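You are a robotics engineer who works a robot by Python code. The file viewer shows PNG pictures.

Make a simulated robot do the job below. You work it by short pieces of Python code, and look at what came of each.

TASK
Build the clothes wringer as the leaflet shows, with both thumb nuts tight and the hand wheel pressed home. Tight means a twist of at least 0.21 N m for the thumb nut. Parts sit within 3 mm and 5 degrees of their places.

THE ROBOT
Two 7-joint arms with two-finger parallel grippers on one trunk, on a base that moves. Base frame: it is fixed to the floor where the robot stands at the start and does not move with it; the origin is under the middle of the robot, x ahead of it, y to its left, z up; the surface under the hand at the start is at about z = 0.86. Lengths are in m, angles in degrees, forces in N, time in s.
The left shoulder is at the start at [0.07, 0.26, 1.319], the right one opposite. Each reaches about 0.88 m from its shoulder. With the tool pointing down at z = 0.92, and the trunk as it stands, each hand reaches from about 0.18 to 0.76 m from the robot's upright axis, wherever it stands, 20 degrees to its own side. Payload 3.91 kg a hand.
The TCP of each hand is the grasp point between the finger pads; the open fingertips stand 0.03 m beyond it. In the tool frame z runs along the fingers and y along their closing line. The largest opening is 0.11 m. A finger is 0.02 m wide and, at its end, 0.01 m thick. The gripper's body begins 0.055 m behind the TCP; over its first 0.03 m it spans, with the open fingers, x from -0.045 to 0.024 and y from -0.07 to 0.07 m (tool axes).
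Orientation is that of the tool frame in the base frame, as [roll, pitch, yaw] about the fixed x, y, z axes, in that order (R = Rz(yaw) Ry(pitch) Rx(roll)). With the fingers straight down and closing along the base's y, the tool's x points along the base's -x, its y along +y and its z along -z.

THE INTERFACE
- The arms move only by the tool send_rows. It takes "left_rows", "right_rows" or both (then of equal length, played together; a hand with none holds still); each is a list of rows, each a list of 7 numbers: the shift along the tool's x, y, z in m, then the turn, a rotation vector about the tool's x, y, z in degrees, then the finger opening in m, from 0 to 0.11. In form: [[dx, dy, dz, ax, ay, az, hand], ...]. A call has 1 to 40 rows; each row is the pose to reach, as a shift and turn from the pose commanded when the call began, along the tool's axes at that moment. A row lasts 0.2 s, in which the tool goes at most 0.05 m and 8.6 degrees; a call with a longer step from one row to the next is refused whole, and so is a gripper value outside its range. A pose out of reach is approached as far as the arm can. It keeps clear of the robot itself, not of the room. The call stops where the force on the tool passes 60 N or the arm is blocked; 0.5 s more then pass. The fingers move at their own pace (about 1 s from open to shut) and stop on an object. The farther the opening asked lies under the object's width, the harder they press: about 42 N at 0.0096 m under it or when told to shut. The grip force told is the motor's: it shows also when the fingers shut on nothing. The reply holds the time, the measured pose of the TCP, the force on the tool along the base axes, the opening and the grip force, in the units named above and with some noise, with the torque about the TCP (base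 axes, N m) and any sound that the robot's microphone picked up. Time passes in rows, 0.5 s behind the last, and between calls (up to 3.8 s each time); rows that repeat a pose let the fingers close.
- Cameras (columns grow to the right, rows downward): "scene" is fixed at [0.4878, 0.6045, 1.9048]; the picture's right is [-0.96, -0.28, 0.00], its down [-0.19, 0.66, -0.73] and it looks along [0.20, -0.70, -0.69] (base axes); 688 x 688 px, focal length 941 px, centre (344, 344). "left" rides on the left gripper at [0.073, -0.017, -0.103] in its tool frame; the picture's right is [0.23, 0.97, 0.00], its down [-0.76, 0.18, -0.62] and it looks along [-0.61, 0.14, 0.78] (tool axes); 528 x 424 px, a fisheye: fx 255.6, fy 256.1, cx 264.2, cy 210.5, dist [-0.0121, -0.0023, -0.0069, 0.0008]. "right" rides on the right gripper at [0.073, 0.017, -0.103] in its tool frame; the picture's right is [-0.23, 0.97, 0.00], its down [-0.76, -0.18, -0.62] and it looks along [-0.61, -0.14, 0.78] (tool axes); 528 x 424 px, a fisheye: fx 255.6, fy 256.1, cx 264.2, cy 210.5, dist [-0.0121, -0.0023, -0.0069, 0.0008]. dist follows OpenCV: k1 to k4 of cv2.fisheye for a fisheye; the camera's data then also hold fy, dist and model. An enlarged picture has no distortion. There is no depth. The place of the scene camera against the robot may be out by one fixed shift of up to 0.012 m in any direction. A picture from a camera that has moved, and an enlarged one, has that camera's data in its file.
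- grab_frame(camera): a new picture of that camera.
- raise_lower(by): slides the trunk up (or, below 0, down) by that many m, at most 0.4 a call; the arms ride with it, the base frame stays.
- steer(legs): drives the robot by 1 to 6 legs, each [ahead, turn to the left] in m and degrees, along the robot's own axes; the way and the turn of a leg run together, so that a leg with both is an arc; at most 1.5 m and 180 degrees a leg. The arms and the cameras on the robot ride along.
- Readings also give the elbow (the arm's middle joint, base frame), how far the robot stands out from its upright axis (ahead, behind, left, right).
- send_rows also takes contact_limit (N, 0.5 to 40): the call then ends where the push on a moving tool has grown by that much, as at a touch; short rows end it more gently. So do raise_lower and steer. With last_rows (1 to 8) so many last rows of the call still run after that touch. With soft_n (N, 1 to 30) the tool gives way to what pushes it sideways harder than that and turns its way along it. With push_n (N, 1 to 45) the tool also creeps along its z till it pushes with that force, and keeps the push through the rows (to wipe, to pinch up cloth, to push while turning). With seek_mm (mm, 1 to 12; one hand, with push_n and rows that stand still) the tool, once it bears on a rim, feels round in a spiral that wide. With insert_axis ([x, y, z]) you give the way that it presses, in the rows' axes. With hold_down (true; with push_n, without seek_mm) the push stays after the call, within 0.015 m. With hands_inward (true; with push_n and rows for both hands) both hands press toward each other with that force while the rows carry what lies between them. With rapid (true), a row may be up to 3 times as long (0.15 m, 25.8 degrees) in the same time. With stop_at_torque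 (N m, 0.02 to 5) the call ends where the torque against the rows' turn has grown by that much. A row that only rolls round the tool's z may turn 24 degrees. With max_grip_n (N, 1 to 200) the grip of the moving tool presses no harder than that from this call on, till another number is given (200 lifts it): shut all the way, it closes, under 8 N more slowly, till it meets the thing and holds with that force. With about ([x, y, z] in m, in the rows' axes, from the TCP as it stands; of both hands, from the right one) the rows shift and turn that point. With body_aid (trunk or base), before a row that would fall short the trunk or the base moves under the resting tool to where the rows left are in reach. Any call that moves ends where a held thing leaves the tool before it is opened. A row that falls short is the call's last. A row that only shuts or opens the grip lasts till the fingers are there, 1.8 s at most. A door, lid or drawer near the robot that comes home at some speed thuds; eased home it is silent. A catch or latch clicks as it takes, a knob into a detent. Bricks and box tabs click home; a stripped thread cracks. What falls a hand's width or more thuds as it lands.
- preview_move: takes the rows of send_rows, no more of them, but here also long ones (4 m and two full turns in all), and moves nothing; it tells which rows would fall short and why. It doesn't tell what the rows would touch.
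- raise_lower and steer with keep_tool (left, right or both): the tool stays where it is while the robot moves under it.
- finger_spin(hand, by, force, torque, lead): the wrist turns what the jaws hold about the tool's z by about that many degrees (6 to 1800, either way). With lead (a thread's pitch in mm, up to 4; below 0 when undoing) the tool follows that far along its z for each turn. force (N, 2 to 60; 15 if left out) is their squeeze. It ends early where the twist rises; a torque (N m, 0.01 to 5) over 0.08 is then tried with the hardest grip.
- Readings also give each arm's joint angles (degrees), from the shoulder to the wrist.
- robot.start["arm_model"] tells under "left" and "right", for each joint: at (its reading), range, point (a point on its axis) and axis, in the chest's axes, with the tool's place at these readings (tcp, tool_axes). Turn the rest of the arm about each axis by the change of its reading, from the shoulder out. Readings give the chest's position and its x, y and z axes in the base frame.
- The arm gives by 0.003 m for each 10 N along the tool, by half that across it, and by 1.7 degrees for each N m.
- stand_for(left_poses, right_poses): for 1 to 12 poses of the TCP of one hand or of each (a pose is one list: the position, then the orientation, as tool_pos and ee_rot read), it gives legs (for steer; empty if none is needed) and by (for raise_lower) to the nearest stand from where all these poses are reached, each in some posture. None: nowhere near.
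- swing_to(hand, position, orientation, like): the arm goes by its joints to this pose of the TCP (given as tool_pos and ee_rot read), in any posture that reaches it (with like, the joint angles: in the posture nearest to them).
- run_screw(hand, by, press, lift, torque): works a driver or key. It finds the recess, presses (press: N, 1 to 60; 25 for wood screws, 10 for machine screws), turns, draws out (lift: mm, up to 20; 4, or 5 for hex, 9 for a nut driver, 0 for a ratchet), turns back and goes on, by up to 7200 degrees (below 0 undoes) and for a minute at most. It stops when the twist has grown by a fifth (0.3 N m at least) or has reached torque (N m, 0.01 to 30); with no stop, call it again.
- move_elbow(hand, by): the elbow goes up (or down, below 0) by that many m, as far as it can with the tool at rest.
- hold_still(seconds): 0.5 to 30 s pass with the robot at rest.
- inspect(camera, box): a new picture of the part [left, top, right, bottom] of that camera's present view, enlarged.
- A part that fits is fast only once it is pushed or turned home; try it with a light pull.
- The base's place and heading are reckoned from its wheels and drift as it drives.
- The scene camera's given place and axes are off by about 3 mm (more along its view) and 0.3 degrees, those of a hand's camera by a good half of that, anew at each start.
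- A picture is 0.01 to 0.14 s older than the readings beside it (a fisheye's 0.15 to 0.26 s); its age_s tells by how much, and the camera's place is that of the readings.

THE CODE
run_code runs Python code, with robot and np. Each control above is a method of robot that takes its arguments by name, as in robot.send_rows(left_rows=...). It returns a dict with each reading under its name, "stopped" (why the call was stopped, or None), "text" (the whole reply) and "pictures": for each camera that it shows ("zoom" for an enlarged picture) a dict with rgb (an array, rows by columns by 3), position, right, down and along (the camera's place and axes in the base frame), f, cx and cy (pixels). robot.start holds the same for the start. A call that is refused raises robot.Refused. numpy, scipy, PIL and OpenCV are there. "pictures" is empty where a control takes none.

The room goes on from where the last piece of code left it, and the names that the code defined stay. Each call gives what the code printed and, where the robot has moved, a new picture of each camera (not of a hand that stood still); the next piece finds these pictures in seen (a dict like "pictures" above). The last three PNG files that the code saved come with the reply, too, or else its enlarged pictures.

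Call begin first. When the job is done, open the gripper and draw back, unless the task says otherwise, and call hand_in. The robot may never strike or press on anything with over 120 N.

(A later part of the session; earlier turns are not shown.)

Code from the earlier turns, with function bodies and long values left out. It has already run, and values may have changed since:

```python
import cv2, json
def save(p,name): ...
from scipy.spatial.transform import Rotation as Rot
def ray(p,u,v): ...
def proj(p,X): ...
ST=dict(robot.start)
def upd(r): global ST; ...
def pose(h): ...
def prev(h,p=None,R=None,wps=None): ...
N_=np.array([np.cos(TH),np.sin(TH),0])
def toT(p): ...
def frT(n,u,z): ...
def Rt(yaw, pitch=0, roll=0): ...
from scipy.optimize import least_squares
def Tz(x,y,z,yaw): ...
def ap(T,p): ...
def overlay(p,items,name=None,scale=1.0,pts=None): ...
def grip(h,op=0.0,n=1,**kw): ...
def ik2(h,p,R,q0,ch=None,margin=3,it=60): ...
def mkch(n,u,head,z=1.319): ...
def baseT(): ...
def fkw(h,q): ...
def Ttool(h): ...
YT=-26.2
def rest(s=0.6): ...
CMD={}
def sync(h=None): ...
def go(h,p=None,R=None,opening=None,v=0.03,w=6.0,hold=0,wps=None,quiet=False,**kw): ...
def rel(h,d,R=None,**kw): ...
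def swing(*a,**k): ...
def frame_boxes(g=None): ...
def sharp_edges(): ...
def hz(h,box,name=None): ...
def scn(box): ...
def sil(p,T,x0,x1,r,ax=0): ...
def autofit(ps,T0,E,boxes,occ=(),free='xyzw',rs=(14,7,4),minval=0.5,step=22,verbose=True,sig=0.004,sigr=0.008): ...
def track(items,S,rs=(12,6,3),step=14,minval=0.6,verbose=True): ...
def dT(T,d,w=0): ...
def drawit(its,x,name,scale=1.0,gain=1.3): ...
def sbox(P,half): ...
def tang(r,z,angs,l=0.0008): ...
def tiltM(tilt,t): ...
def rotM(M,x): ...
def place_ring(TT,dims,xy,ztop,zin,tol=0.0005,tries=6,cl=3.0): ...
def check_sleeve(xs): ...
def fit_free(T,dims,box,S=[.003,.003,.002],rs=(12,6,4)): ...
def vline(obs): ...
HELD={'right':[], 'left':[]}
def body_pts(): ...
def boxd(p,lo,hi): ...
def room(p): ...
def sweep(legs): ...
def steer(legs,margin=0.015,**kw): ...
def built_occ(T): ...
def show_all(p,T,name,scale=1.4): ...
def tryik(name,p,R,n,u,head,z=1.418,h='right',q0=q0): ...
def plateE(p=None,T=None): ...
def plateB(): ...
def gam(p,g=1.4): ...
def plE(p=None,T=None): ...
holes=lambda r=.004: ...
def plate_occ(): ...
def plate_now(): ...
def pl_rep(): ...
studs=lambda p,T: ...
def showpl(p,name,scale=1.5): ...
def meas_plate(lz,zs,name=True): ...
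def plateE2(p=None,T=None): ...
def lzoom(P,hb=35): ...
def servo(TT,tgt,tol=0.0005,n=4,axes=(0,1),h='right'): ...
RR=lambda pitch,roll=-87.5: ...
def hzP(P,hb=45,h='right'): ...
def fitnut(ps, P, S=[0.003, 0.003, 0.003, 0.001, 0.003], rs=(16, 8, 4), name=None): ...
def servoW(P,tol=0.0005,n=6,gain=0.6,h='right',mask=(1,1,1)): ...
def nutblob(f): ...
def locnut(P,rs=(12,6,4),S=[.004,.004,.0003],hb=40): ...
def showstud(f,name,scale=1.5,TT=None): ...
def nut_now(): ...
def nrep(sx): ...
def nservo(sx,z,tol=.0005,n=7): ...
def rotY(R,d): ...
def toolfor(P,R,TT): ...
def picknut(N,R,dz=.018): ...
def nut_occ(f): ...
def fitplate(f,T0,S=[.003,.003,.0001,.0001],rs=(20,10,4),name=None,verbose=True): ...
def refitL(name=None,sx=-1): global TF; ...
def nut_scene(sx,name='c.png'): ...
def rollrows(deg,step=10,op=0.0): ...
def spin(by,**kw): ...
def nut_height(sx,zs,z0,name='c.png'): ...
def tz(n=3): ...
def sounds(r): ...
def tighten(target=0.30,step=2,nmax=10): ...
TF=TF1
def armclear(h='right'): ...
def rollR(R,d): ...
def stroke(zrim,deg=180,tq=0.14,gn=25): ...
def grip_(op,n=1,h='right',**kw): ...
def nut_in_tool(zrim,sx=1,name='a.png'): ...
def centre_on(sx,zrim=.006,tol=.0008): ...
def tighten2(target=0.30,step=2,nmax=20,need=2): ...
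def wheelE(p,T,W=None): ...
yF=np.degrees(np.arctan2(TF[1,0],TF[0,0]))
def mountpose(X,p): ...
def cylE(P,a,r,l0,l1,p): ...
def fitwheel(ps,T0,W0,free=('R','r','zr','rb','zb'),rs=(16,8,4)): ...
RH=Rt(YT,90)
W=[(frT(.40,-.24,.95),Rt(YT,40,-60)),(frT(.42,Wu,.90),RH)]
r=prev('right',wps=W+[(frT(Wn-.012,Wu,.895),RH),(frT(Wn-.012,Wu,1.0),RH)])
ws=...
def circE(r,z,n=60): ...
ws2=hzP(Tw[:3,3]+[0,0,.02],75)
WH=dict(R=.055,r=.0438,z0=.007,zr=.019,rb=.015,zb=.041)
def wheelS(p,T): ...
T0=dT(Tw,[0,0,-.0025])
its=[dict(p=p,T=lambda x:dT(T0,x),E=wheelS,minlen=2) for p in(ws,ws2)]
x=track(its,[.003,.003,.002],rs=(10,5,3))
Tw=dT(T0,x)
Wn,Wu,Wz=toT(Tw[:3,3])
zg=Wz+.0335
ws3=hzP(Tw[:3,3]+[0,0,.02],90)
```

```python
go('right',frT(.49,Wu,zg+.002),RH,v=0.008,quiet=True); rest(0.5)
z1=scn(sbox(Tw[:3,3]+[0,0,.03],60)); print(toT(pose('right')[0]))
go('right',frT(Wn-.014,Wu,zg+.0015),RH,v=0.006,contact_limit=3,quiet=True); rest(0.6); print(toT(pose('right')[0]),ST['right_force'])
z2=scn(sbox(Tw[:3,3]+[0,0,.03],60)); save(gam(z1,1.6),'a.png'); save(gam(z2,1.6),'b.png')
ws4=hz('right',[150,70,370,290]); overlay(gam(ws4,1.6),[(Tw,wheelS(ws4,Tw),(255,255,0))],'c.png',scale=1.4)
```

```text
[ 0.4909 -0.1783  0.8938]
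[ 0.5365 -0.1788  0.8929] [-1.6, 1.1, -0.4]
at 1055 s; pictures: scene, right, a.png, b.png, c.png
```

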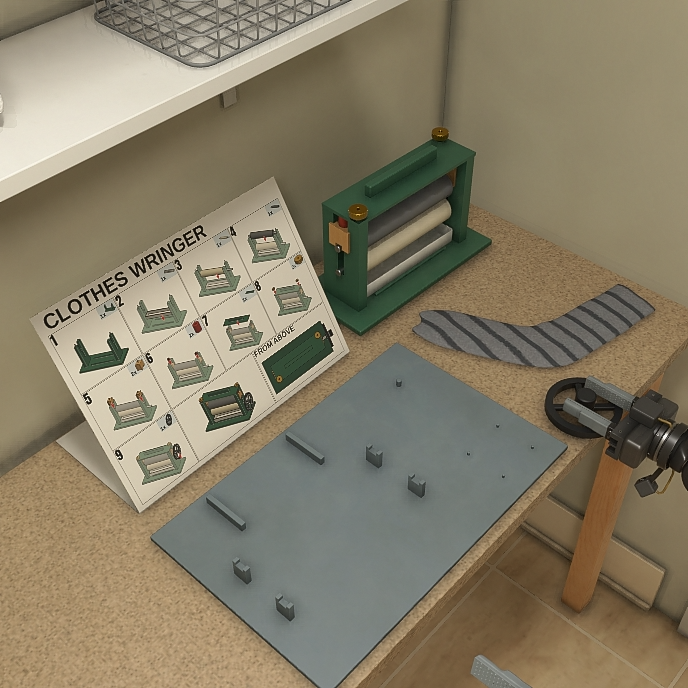

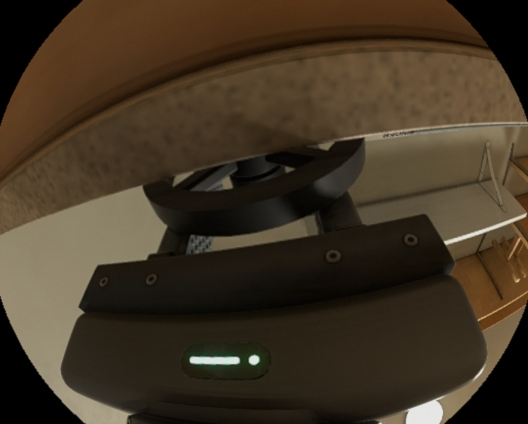

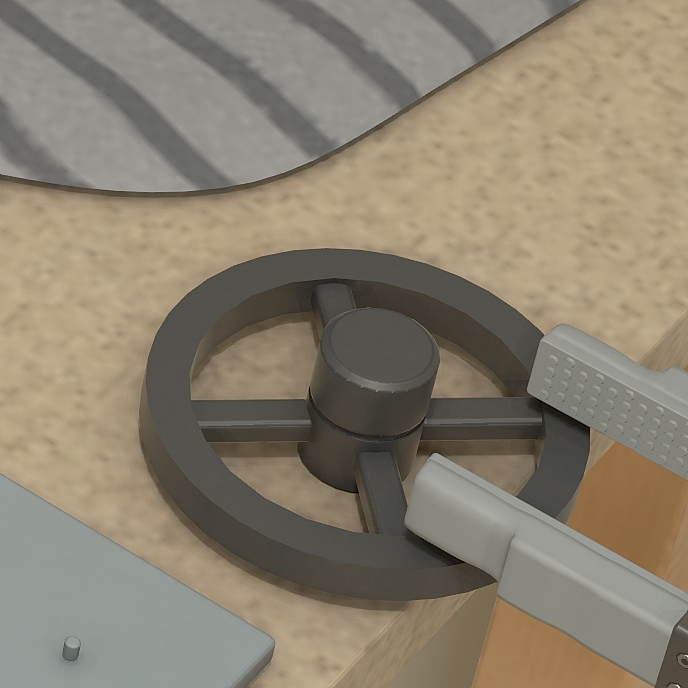

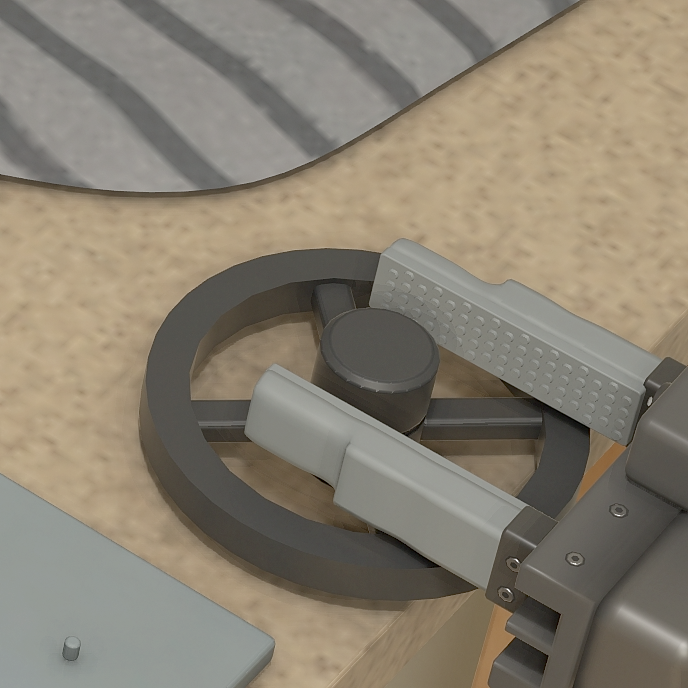

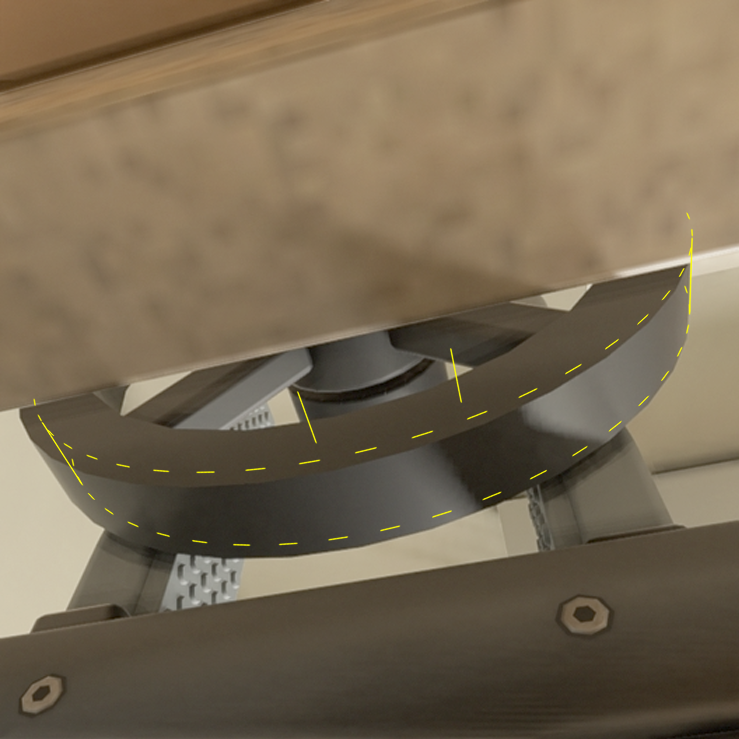

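```python
grip('right',0.0,2,max_grip_n=200); rest(0.5)
TTw=np.linalg.inv(Ttool('right'))@Tw; TTw[1,3]=0; print(TTw.round(4))
rel('right',[0,0,.015],v=0.004,contact_limit=6,quiet=True)
rel('right',np.array([0,0,.10])-N_*.04,v=0.015); rest(0.7)
wi=hz('right',[130,40,390,300]); Tw2=Ttool('right')@TTw
def wheelI(p,T): return circE(.055,.007)+circE(.0438,.007)+circE(.015,0)+circE(.006,0)
overlay(gam(wi,1.8),[(Tw2,wheelI(wi,Tw2),(255,255,0))],'a.png',scale=1.5)
wj=hzP(Tw2[:3,3],40); save(cv2.resize(gam(wj,2.2)['rgb'],None,fx=1.5,fy=1.5,interpolation=cv2.INTER_CUBIC),'b.png')
```

```text
right t 1055.8 pos [0.4024, -0.3972, 0.8927] rot [-177.8, 89.9, 156.0] F [-0.8, -0.4, 0.6] T [0.0, 0.06, -0.02] op 0.0289 gf 42.5 stop None
   >> right joints allow a turn about the tool's z of: [70.0, -280.0] | stops so far: 1, the hardest at 63 N
[[-0.0016  0.0007 -1.      0.0347]
 [ 0.4399  0.898  -0.0001  0.    ]
 [ 0.898  -0.4399 -0.0017  0.0146]
 [ 0.      0.      0.      1.    ]]
right t 1059.6 pos [0.3668, -0.3775, 1.0088] rot [169.6, 89.8, 143.3] F [-0.4, -0.4, -1.7] T [0.02, 0.02, 0.01] op 0.0289 gf 42.4 stop None
   >> right joints allow a turn about the tool's z of: [0.0, -200.0] | stops so far: 1, the hardest at 63 N
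at 1060 s; pictures: scene, right, a.png, b.png
```

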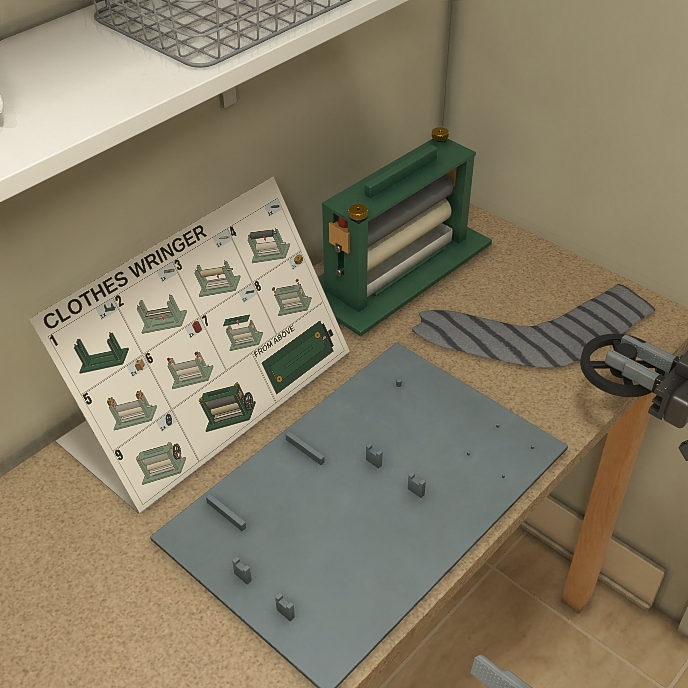

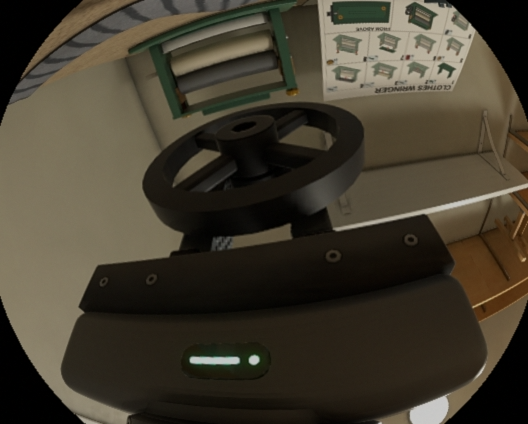

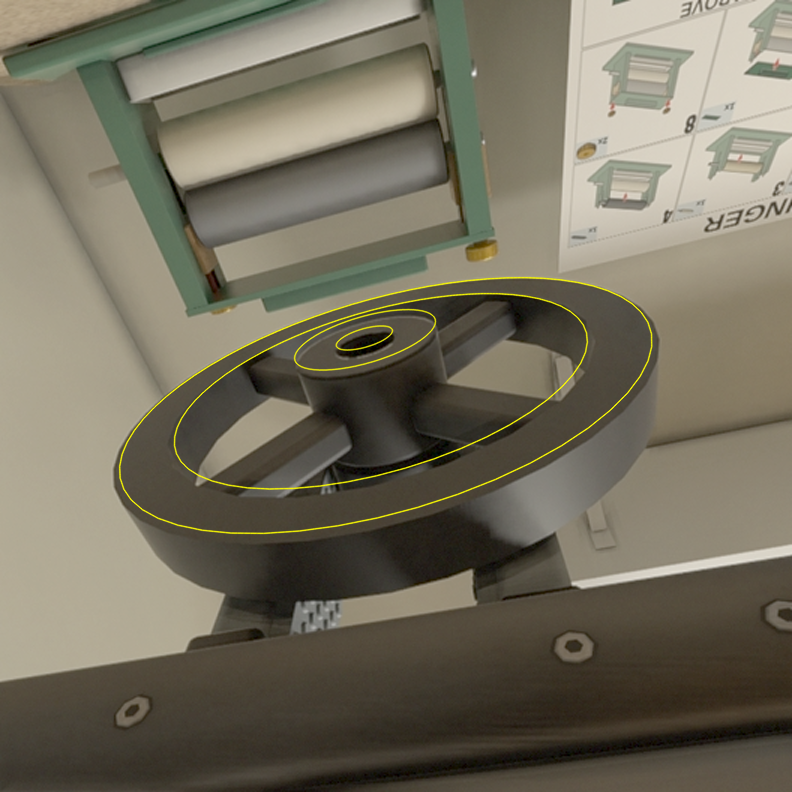

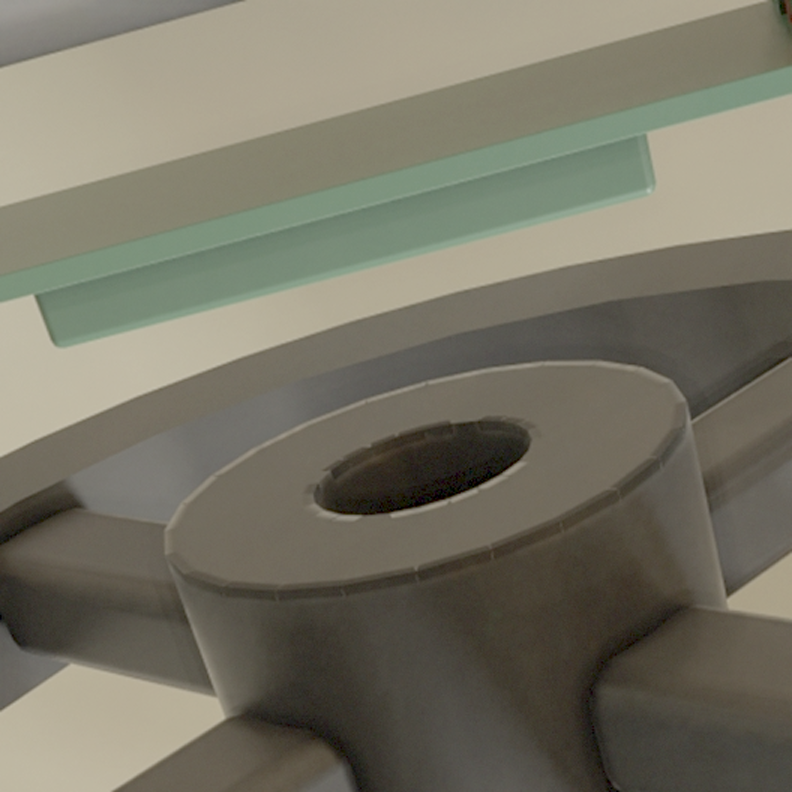

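```python
def wheelF(p,T):
    o=ap(np.linalg.inv(T),p['position']); a0=np.arctan2(o[1],o[0]); A=np.linspace(0,2*np.pi,60,endpoint=False); N=a0+np.linspace(-1.0,1.0,18)
    return tang(WH['R'],WH['z0'],A,.0012)+tang(WH['r'],WH['z0'],a0+np.linspace(-2.2,2.2,30),.0012)+tang(WH['R'],WH['zr'],N,.0012)+tang(.0148,.0002,a0+np.pi+np.linspace(-1.3,1.3,14),.0008)+sil(p,T,.001,.007,.015,ax=2)
def wM(M,x):
    N=dT(M,x[:3]); N[:3,:3]=Rot.from_rotvec([0,x[3],x[4]]).as_matrix()@M[:3,:3]; return N
def wheel_in_tool(M0,name='a.png',rs=(10,5,3)):
    wi=hz('right',[130,60,380,280]); wj=hzP((wi['T']@M0)[:3,3],45)
    its=[dict(p=p,T=lambda x,p=p:p['T']@wM(M0,x),E=wheelF,minlen=2,B=[((-.0105,-.0105,.0005),(.0105,.0105,.04))]) for p in(wi,wj)]
    x=track(its,[.002,.001,.002,.02,.02],rs=rs); M=wM(M0,x); print('hub in tool',(M[:3,3]*1000).round(1),'axis',M[:3,2].round(3))
    if name:
        drawit([its[0]],x,name,1.5,1.8); T=wj['T']@M; overlay(gam(wj,2.2),[(T,circE(.015,0)+circE(.0062,0.0005),(255,255,0))],'b.png',scale=1.5)
    return M
M0=TTw.copy(); M0[:3,3]+=[-.0005,0,-.0015]
TTw=wheel_in_tool(M0)
```

```text
x [ 0.9  0.2 -1.2  4.4  1.7] sd [0.1 0.1 0.1 0.9 1.2] [(118, 101), (21, 21)]
hub in tool [35.2  0.2 11.8] axis [-1.    -0.002  0.003]
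at 1060 s; pictures: a.png, b.png
```

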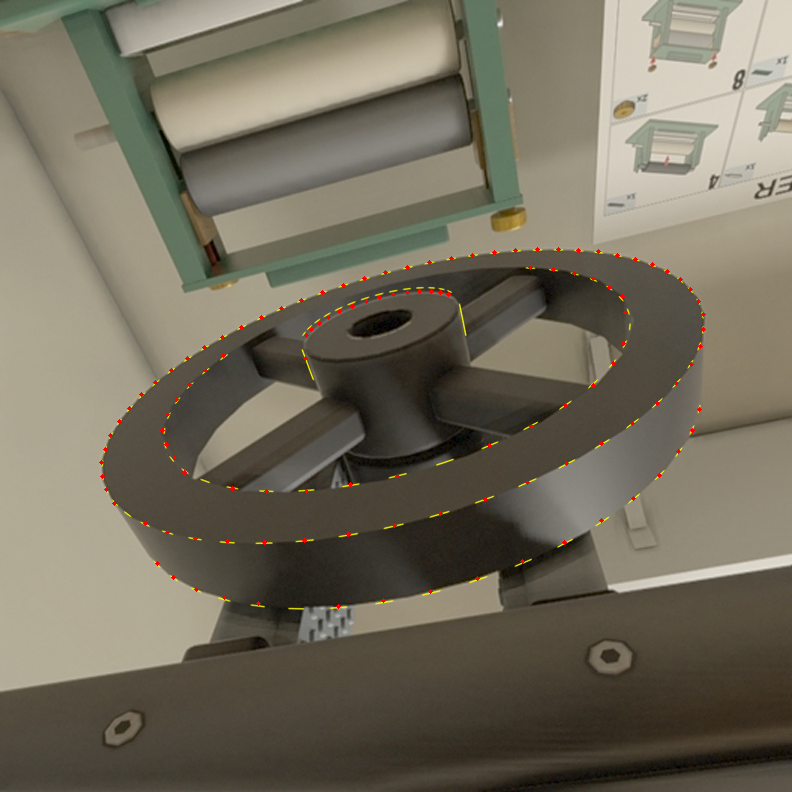

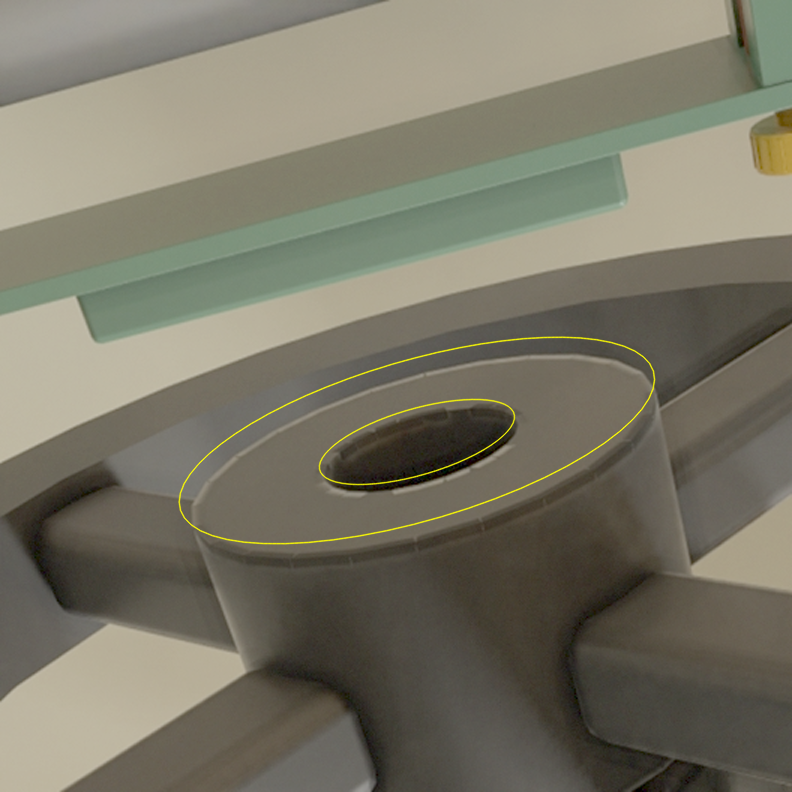

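```python
WH.update(z0=.006,zr=.018,zb=.040); TTw=TTw@Tz(0,0,.001,0)
HELD['right']=[(tuple(ap(TTw,[.049*np.cos(a),.049*np.sin(a),.012])),.009) for a in np.linspace(0,2*np.pi,12,endpoint=False)]+[(tuple(TTw[:3,3]),.012)]
def wheelpose(X,Y=0,Z=.0776,p=50):
    R=Rt(yF+90,p,90)
    # make the wheel's axis lie along the frame's X
    a=R@TTw[:3,2]; t=TF[:3,0]; R=Rot.from_rotvec(np.cross(a,t)).as_matrix()@R
    return ap(TF,[X,Y,Z])-R@TTw[:3,3],R
def wristclear(pts):
    t=[toT(p) for p in pts]; return dict(j6=round(t[5][1]+.541-.052,3),j5=round(t[4][1]+.541-.062,3),elb=round(t[3][1]+.541-.075,3))
for n in(.22,.25):
  for p in(40,50,60):
    P,R=wheelpose(.188,p=p)
    for q5 in(-20,0,20):
        q=np.array([35,20,10,45,q5,-40,70.]); ch=mkch(n,.055,-25,1.418)
        for it in range(12):
            q[4]=q5; q,e,pts=ik2('right',P,R,q,ch)
        print(n,p,q.round(0),round(e,4),toT(pts[3]).round(2),wristclear(pts))
print(ST['right_joint angles'])
r=prev('right',wps=[(frT(.55,-.28,1.03),Rt(YT,65,20)),(frT(.58,-.33,1.03),Rt(yF+90,50,90))])
```

```text
0.22 40 [ 43.  21.  25.  32. -20. -41.  79.] 0.0 [ 0.56 -0.34  1.18] {'j6': np.float64(0.021), 'j5': np.float64(0.024), 'elb': np.float64(0.121)}
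0.22 40 [ 47.  13.  49.  35.  -2. -47.  45.] 0.0 [ 0.58 -0.3   1.18] {'j6': np.float64(0.021), 'j5': np.float64(0.055), 'elb': np.float64(0.163)}
0.22 40 [ 54.  10.  69.  33.  15. -44.  12.] 0.0001 [ 0.6  -0.29  1.21] {'j6': np.float64(0.021), 'j5': np.float64(0.066), 'elb': np.float64(0.178)}
0.22 50 [ 38.  19.  32.  37. -23. -32.  76.] 0.0 [ 0.54 -0.34  1.16] {'j6': np.float64(0.023), 'j5': np.float64(0.026), 'elb': np.float64(0.131)}
0.22 50 [ 45.   9.  64.  40.  -9. -42.  35.] 0.0 [ 0.57 -0.28  1.17] {'j6': np.float64(0.022), 'j5': np.float64(0.058), 'elb': np.float64(0.182)}
0.22 50 [ 56.   6.  90.  40.   9. -43.  -4.] 0.0 [ 0.61 -0.27  1.21] {'j6': np.float64(0.022), 'j5': np.float64(0.067), 'elb': np.float64(0.196)}
0.22 60 [ 35.  20.  29.  35. -26. -18.  80.] 0.0001 [ 0.52 -0.34  1.15] {'j6': np.float64(0.023), 'j5': np.float64(0.021), 'elb': np.float64(0.124)}
0.22 60 [ 38.  15.  48.  35. -26. -26.  60.] 0.0 [ 0.54 -0.32  1.15] {'j6': np.float64(0.023), 'j5': np.float64(0.033), 'elb': np.float64(0.148)}
0.22 60 [ 53.   6.  97.  39.  -9. -43.   1.] 0.0 [ 0.59 -0.27  1.19] {'j6': np.float64(0.023), 'j5': np.float64(0.068), 'elb': np.float64(0.196)}
0.25 40 [ 36.  16.  34.  47. -22. -50.  76.] 0.0001 [ 0.56 -0.32  1.14] {'j6': np.float64(0.021), 'j5': np.float64(0.029), 'elb': np.float64(0.144)}
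0.25 40 [ 42.   8.  54.  49.  -2. -55.  41.] 0.0 [ 0.59 -0.27  1.16] {'j6': np.float64(0.021), 'j5': np.float64(0.062), 'elb': np.float64(0.193)}
0.25 40 [ 51.   4.  70.  48.  16. -52.  10.] 0.0 [ 0.62 -0.25  1.19] {'j6': np.float64(0.021), 'j5': np.float64(0.074), 'elb': np.float64(0.213)}
0.25 50 [ 32.  15.  37.  49. -26. -39.  76.] 0.0 [ 0.54 -0.32  1.13] {'j6': np.float64(0.023), 'j5': np.float64(0.027), 'elb': np.float64(0.148)}
0.25 50 [ 43.   4.  69.  52. -10. -50.  31.] 0.0 [ 0.59 -0.25  1.15] {'j6': np.float64(0.022), 'j5': np.float64(0.066), 'elb': np.float64(0.214)}
0.25 50 [ 55.   2.  92.  52.   8. -50.  -7.] 0.0 [ 0.64 -0.24  1.2 ] {'j6': np.float64(0.022), 'j5': np.float64(0.073), 'elb': np.float64(0.226)}
0.25 60 [ 27.  20.  27.  48. -29. -21.  88.] 0.0001 [ 0.51 -0.34  1.12] {'j6': np.float64(0.023), 'j5': np.float64(0.018), 'elb': np.float64(0.126)}
0.25 60 [ 27.  19.  28.  48. -29. -21.  87.] 0.0 [ 0.51 -0.34  1.12] {'j6': np.float64(0.023), 'j5': np.float64(0.018), 'elb': np.float64(0.128)}
0.25 60 [ 34.  10.  56.  48. -30. -33.  58.] 0.0 [ 0.55 -0.29  1.12] {'j6': np.float64(0.023), 'j5': np.float64(0.039), 'elb': np.float64(0.177)}
[-0.3, -9.0, 7.8, 89.9, -6.6, 0.4, -9.0]
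every row is in reach
at 1060 s; pictures: scene
```

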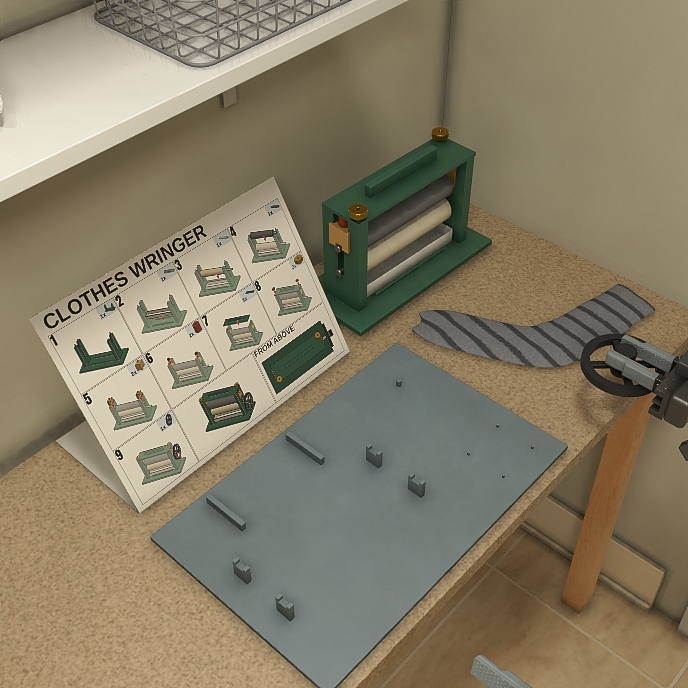

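```python
PIT=45
go('right',wps=[(frT(.55,-.28,1.03),Rt(YT,65,20)),(frT(.52,-.33,1.03),Rt(yF+90,PIT,90))],v=0.02,w=6); rest(0.5)
print(ST['right_joint angles'],toT(ST['right_elbow']))
n0=baseT()[0][0]
r=prev('right',frT(n0+.55,-.35,1.02))
if 'every' in r['text']:
    go('right',frT(n0+.55,-.35,1.02),quiet=True); rest(0.5)
def wc(): return wristclear(fkw('right',ST['right_joint angles'])[2])
print(ST['right_joint angles'],wc(),toT(pose('right')[0]))
print(sweep([[.235-n0,0]]))
```

```text
right t 1064.6 pos [0.3207, -0.5259, 1.0289] rot [135.1, 0.0, 61.2] F [-1.0, -0.2, -1.7] T [-0.05, -0.02, 0.0] op 0.0289 gf 41.6 stop None
   >> right joints allow a turn about the tool's z of: [0.0, -360.0] | stops so far: 1, the hardest at 63 N
[23.8, -12.0, 37.8, 97.6, -5.8, -72.0, 59.0] [ 0.1422 -0.1477  1.0872]
every row is in reach
[15.0, -5.4, 45.4, 105.8, -54.3, -71.0, 102.9] {'j6': np.float64(0.144), 'j5': np.float64(0.121), 'elb': np.float64(0.272)} [ 0.4487 -0.352   1.0189]
{'frame': np.float64(0.06266883461910883), 'rwall': np.float64(0.12702067961739144), 'bwall': np.float64(0.23689462974535902), 'shelf': np.float64(0.31231967403377475), 'table': np.float64(0.08548647981709968), 'parts': np.float64(0.08447744064861443), 'leaflet': np.float64(0.2006038579311675)}
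at 1068 s; pictures: scene, right
```

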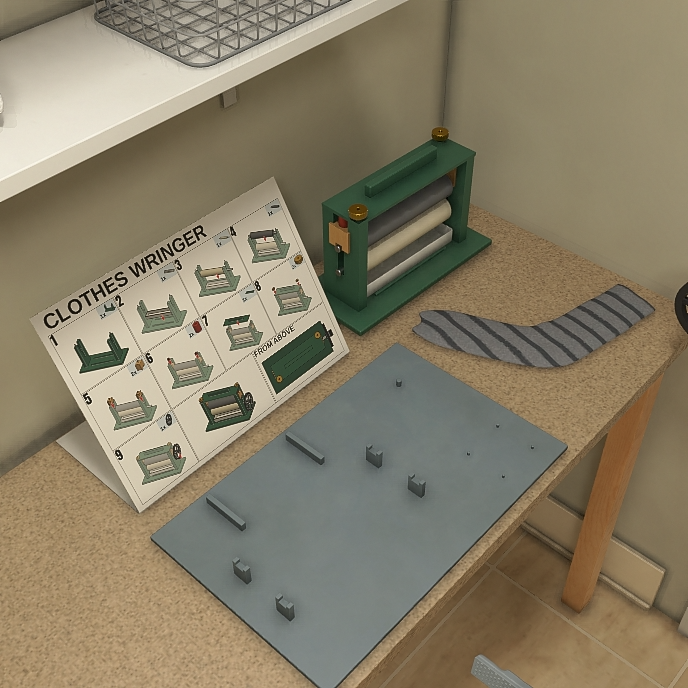

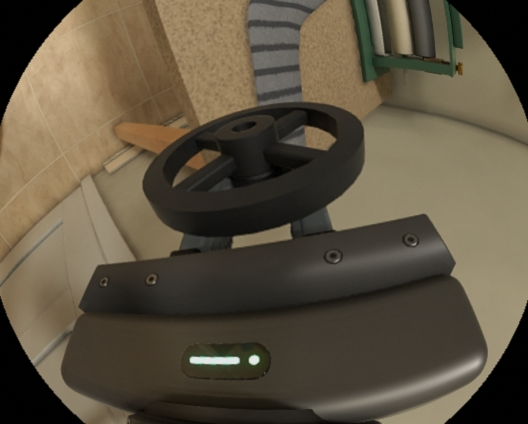

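```python
steer([[.235-n0,0]])
print(toT(pose('right')[0]))
f1=hz('right',[200,0,460,200])
def wheel_occ(): return (Ttool('right')@TTw,[((-.056,-.056,-.001),(.056,.056,.041))])
TF1,Ls=autofit([f1],TF,sharp_edges(),frame_boxes(),built_occ(TF)+[wheel_occ()],free='xyzw',rs=(20,10,4),sig=0.008,sigr=0.02)
show_all(f1,TF1,'a.png',1.5); print((np.linalg.inv(TF)@TF1).round(4))
```

```text
sweep {'frame': 0.063, 'rwall': 0.127, 'bwall': 0.237, 'shelf': 0.312, 'table': 0.085, 'parts': 0.084, 'leaflet': 0.201}
(array([0.2202, 0.0528]), -25.1) None [0.583, 0.284, 0.56, 0.46]
[ 0.7748 -0.3462  1.0196]
too few edges
[[ 1. -0. -0. -0.]
 [ 0.  1. -0.  0.]
 [ 0.  0.  1.  0.]
 [ 0.  0.  0.  1.]]
at 1070 s; pictures: scene, right, left, a.png
```

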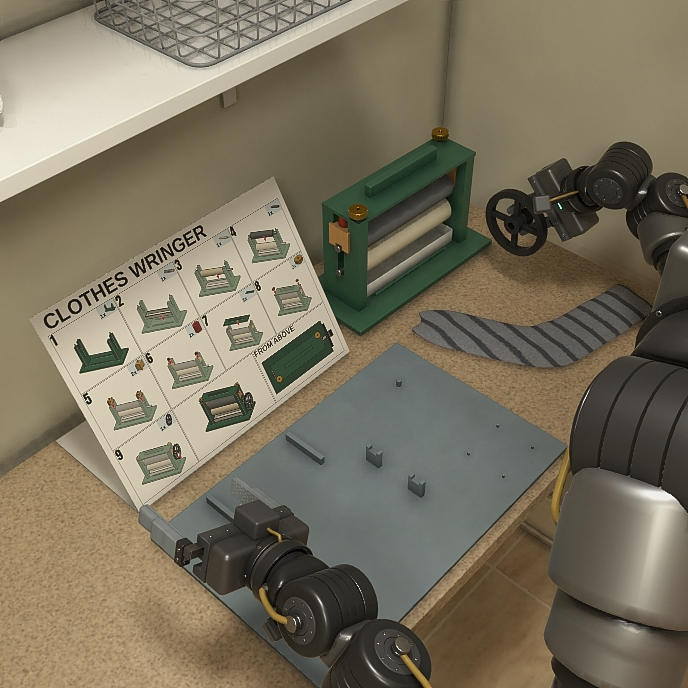

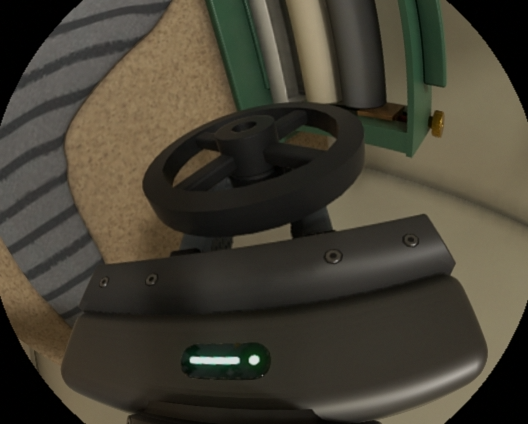

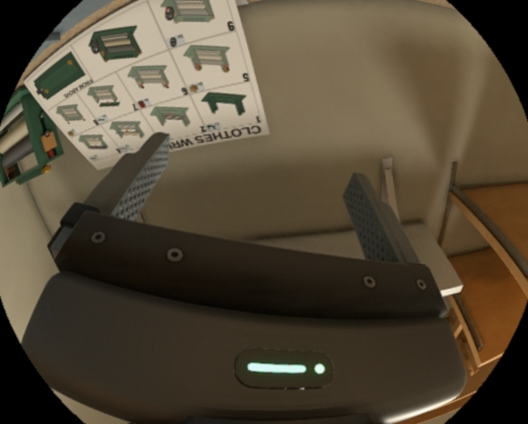

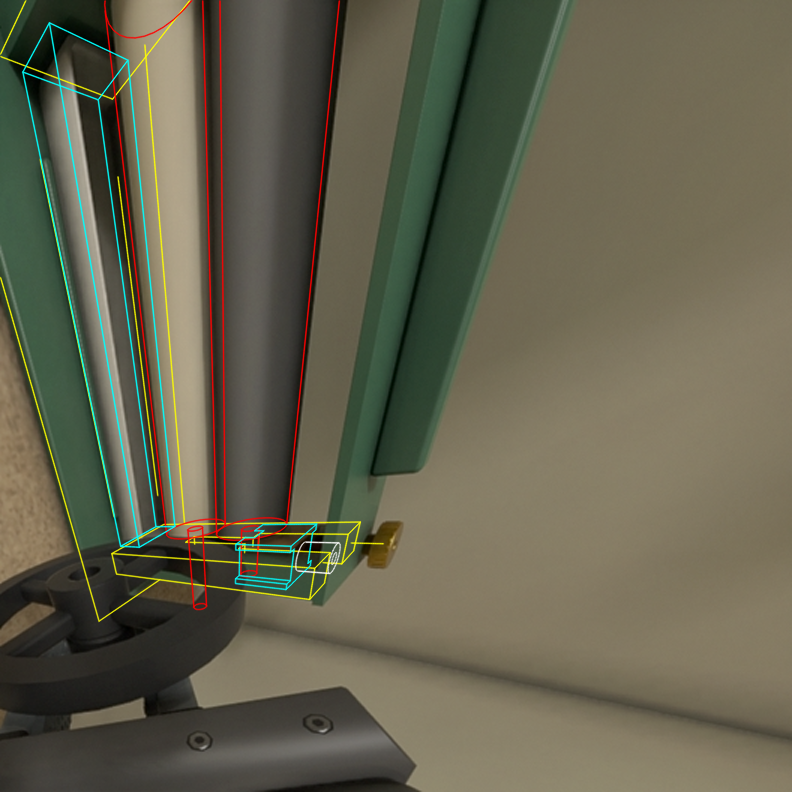

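```python
P,R=wheelpose(.165,-.125,.10,PIT)
r=prev('right',wps=[(P,R),wheelpose(.19,-.1,.0776,PIT),wheelpose(.19,0,.0776,PIT),wheelpose(.15,0,.0776,PIT)])
go('right',P,R,v=0.012,contact_limit=5); rest(0.7); print(ST['right_joint angles'],wc(),toT(ST['right_elbow']))
f1=hz('right',[190,0,440,200])
TF1,Ls=autofit([f1],TF,sharp_edges(),frame_boxes(),built_occ(TF)+[wheel_occ()],free='xyzw',rs=(20,10,4),sig=0.008,sigr=0.02)
show_all(f1,TF1,'a.png',1.5); print((np.linalg.inv(TF)@TF1).round(4))
```

```text
every row is in reach
right t 1075.7 pos [0.5394, -0.7623, 0.9708] rot [135.0, -0.1, 61.1] F [-0.5, 0.5, 0.0] T [0.0, 0.04, 0.02] op 0.0289 gf 42.0 stop None
   >> right joints allow a turn about the tool's z of: [270.0, -350.0] | stops so far: 1, the hardest at 63 N
[19.0, 8.5, 43.7, 80.7, -42.5, -57.4, 92.1] {'j6': np.float64(0.049), 'j5': np.float64(0.04), 'elb': np.float64(0.187)} [ 0.438  -0.2784  1.0787]
pose [ 0.7369 -0.6404  0.889 ] [  -0.      0.   -119.68] shift [-17.   11.5  27.8 -15.9] sd [ 2.   1.9  1.6 18.4] n 50 inl 47 med 0.53
[[ 0.9999  0.0159  0.     -0.0018]
 [-0.0159  0.9999 -0.     -0.0204]
 [-0.      0.      1.      0.0278]
 [ 0.      0.      0.      1.    ]]
at 1076 s; pictures: scene, right, a.png
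```

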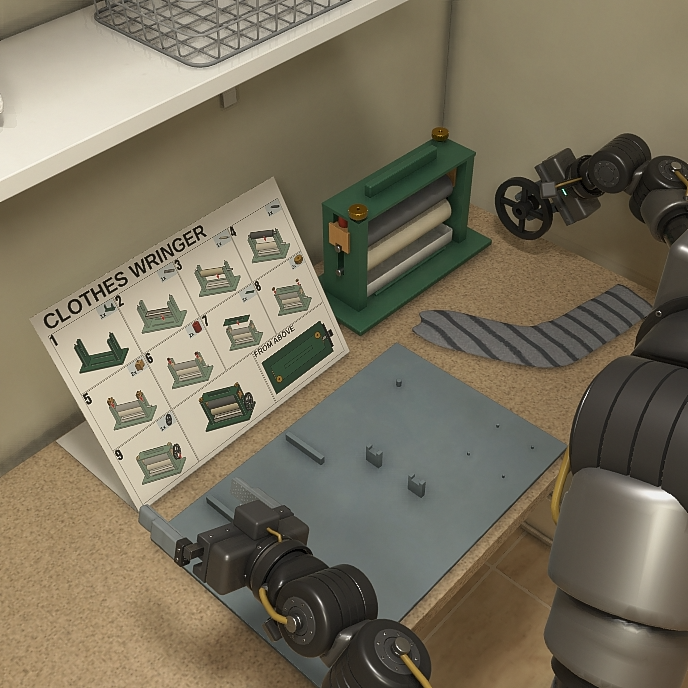

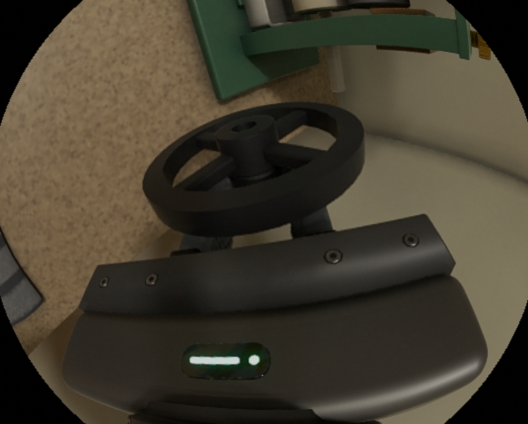

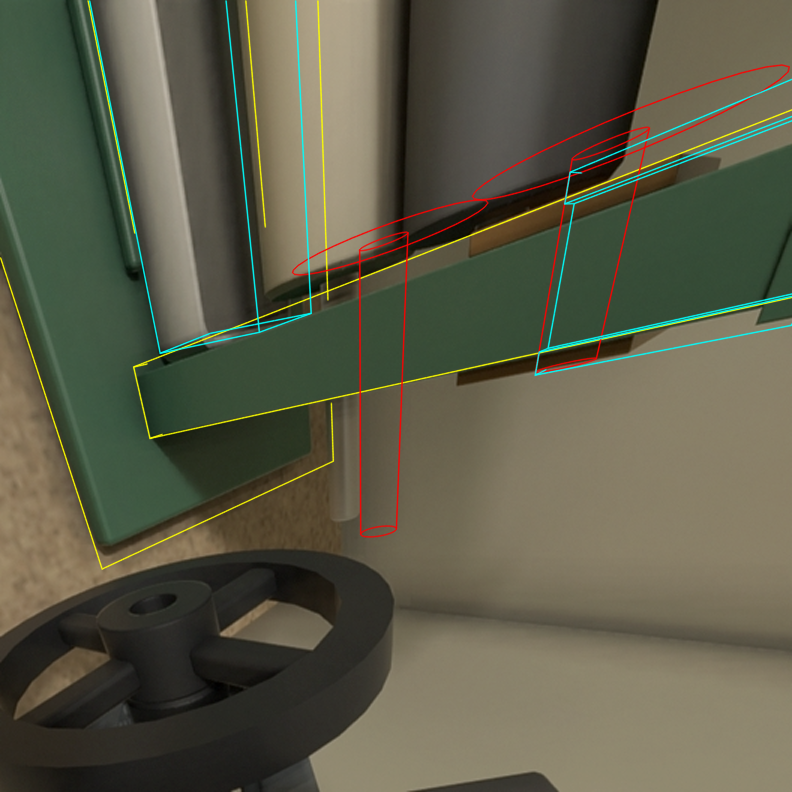

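```python
pp=[((.14,-.04,.012),150,438),((.12,-.04,.012),138,370),((.142,-.04,.185),757,324),((.183,0,.0776),344,517)]
def f(x):
    T=dT(TF,x[:3]); return np.r_[np.concatenate([proj(f1,ap(T,a))-np.array([u,v])/1.5 for a,u,v in pp]),x/.004]
s=least_squares(f,np.zeros(3),x_scale=.003); print(TF[:3,:3].T@s.x*1000,s.fun.round(1))
TF1,Ls=autofit([f1],dT(TF,s.x),sharp_edges(),frame_boxes(),built_occ(TF)+[wheel_occ()],free='xyzw',rs=(5,3),sig=0.001,sigr=0.003)
show_all(f1,TF1,'a.png',1.5); print((np.linalg.inv(TF)@TF1).round(4))
# room corner: vertical line
def vl(p,uv):
    o=p['position']; ds=[ray(p,u,v)[1] for u,v in uv]; h=[d[:2]/np.linalg.norm(d[:2]) for d in ds]; print('dirs',np.degrees([np.arctan2(a[1],a[0]) for a in h]).round(2)); return o[:2],np.mean(h,0)
o,d=vl(f1,[(420/1.5,608/1.5),(780/1.5,647/1.5)])
for nb in(1.09,1.095,1.1):
    t=(nb-o@N_[:2])/(d@N_[:2]); c=np.r_[o+t*d,.95]; print(nb,toT(c),ap(np.linalg.inv(TF1),c))
```

```text
[-0.3336 -0.1788  1.5764] [ 0.2  0.5 -1.3  5.7 -0.3 -1.9  1.8 -2.2  0.   0.1  0.4]
pose [ 0.754  -0.6512  0.8627] [  -0.      0.   -118.78] shift [ 0.1  0.3 -0.1 -0.2] sd [0.6 0.4 0.8 2.9] n 39 inl 39 med 0.5
[[ 1.      0.0002  0.     -0.0006]
 [-0.0002  1.     -0.     -0.0003]
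 [-0.      0.      1.      0.0015]
 [ 0.      0.      0.      1.    ]]
dirs [-54.35 -54.63]
1.09 [ 1.09   -0.5461  0.95  ] [0.2887 0.1391 0.0873]
1.095 [ 1.095  -0.5488  0.95  ] [0.2912 0.1442 0.0873]
1.1 [ 1.1    -0.5515  0.95  ] [0.2936 0.1494 0.0873]
at 1076 s; pictures: a.png
```

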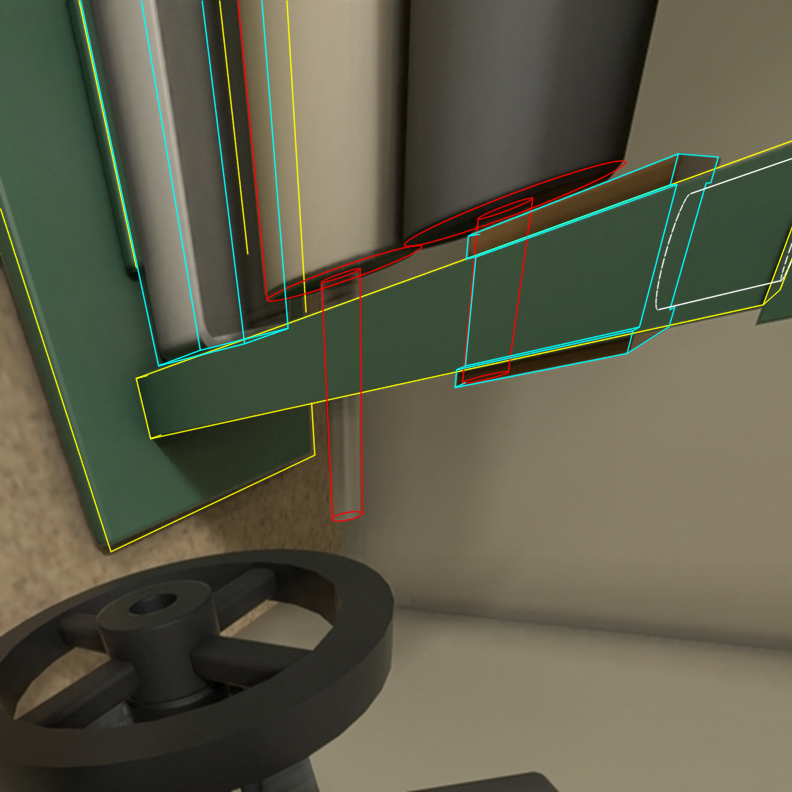

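```python
TF=TF1
Pk,Rk=CMD['right']
r=upd(robot.move_elbow(hand='right',by=0.015)); rest(0.5); print(ST['right_joint angles'],wc(),toT(ST['right_elbow']),ST['right_force'],pose('right')[0]-Pk)
```

```text
[12.7, 22.2, 23.6, 80.7, -42.9, -46.8, 116.6] {'j6': np.float64(0.049), 'j5': np.float64(0.017), 'elb': np.float64(0.109)} [ 0.4065 -0.3581  1.0934] [0.6, 0.0, -1.2] [-0.0014 -0.0003  0.0015]
at 1078 s; pictures: scene
```

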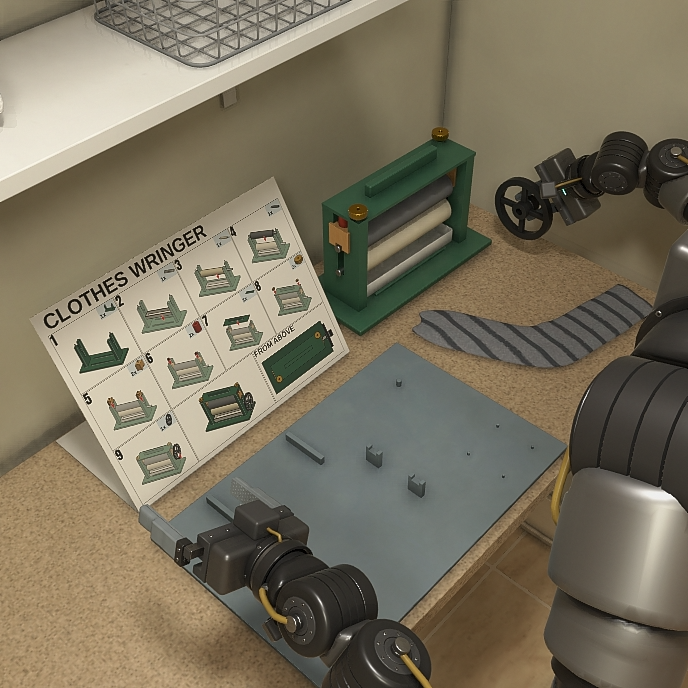

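```python
r=upd(robot.move_elbow(hand='right',by=-0.017)); rest(0.5); sync('right'); print(ST['right_joint angles'],wc(),toT(ST['right_elbow']))
def ik_with(P,R,q,j,val):
    q=np.array(q,float)
    for it in range(25):
        q[j]=val; q,e,pts=ik2('right',P,R,q)
    return q,e,pts
qa=np.array(ST['right_joint angles']); P,R=pose('right')
for q7 in(70,55,40):
    qb,e,pts=ik_with(P,R,qa,6,q7); dev=max(np.linalg.norm(fkw('right',qa+(qb-qa)*s)[0]-P) for s in np.linspace(0,1,11))
    print(qb.round(0),round(e,5),toT(pts[3]).round(3),wristclear(pts),'dev',round(dev,4))
```

```text
[16.7, 12.4, 37.7, 80.6, -43.5, -54.3, 100.1] {'j6': np.float64(0.049), 'j5': np.float64(0.032), 'elb': np.float64(0.164)} [ 0.4283 -0.3027  1.0797]
[ 26.  -0.  57.  82. -35. -65.  70.] 8e-05 [ 0.477 -0.225  1.088] {'j6': np.float64(0.049), 'j5': np.float64(0.067), 'elb': np.float64(0.241)} dev 0.0118
[ 30.  -4.  64.  83. -28. -68.  55.] 9e-05 [ 0.5   -0.199  1.101] {'j6': np.float64(0.049), 'j5': np.float64(0.083), 'elb': np.float64(0.267)} dev 0.0233
[ 35.  -8.  70.  84. -18. -70.  40.] 5e-05 [ 0.521 -0.18   1.116] {'j6': np.float64(0.049), 'j5': np.float64(0.097), 'elb': np.float64(0.286)} dev 0.0373
at 1079 s; pictures: scene
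```

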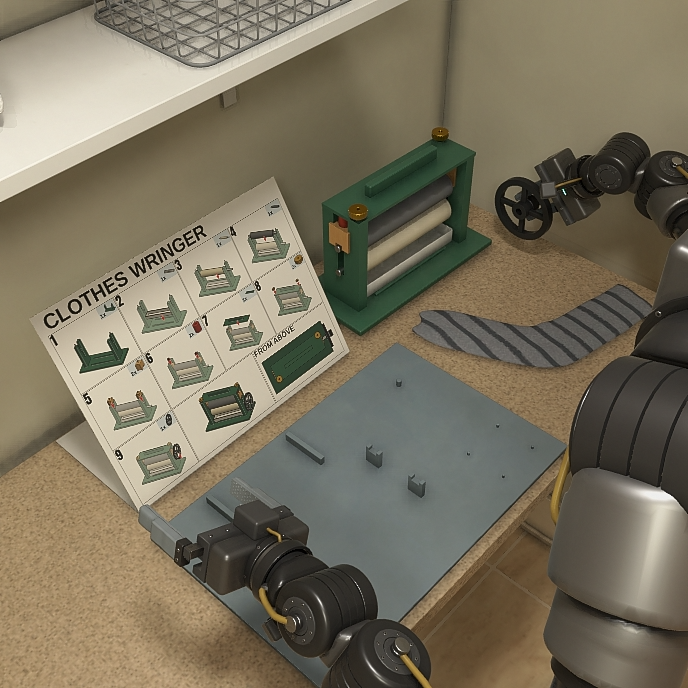

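```python
P,R=wheelpose(.15,-.14,.125,PIT); go('right',P,R,v=0.012,contact_limit=5,quiet=True); rest(0.5)
qa=np.array(ST['right_joint angles']); P,R=pose('right'); print(qa,wc())
qb,e,pts=ik_with(P,R,qa,6,68); dev=max(np.linalg.norm(fkw('right',qa+(qb-qa)*s)[0]-P) for s in np.linspace(0,1,11)); print(qb.round(0),wristclear(pts),dev)
if dev<0.02:
    swing('right',qb,P,R); print(ST['right_joint angles'],wc())
```

```text
[ 15.8   9.7  40.   88.8 -49.3 -59.3 104.7] {'j6': np.float64(0.067), 'j5': np.float64(0.044), 'elb': np.float64(0.18)}
[ 27.  -5.  61.  90. -37. -70.  68.] {'j6': np.float64(0.067), 'j5': np.float64(0.087), 'elb': np.float64(0.272)} 0.015067266933477388
right t 1083.2 pos [0.5352, -0.7426, 0.9955] rot [134.6, 0.5, 61.1] F [-0.3, 0.2, -1.5] T [-0.02, 0.0, -0.02] op 0.0289 gf 41.8 stop None
   >> stops so far: 1, the hardest at 63 N
right elbowT [ 0.4845 -0.1926  1.092 ] q [27.2, -5.3, 61.4, 90.3, -37.5, -70.3, 68.0]
[27.2, -5.3, 61.3, 90.3, -37.4, -70.3, 68.1] {'j6': np.float64(0.068), 'j5': np.float64(0.088), 'elb': np.float64(0.273)}
at 1084 s; pictures: scene, right
```

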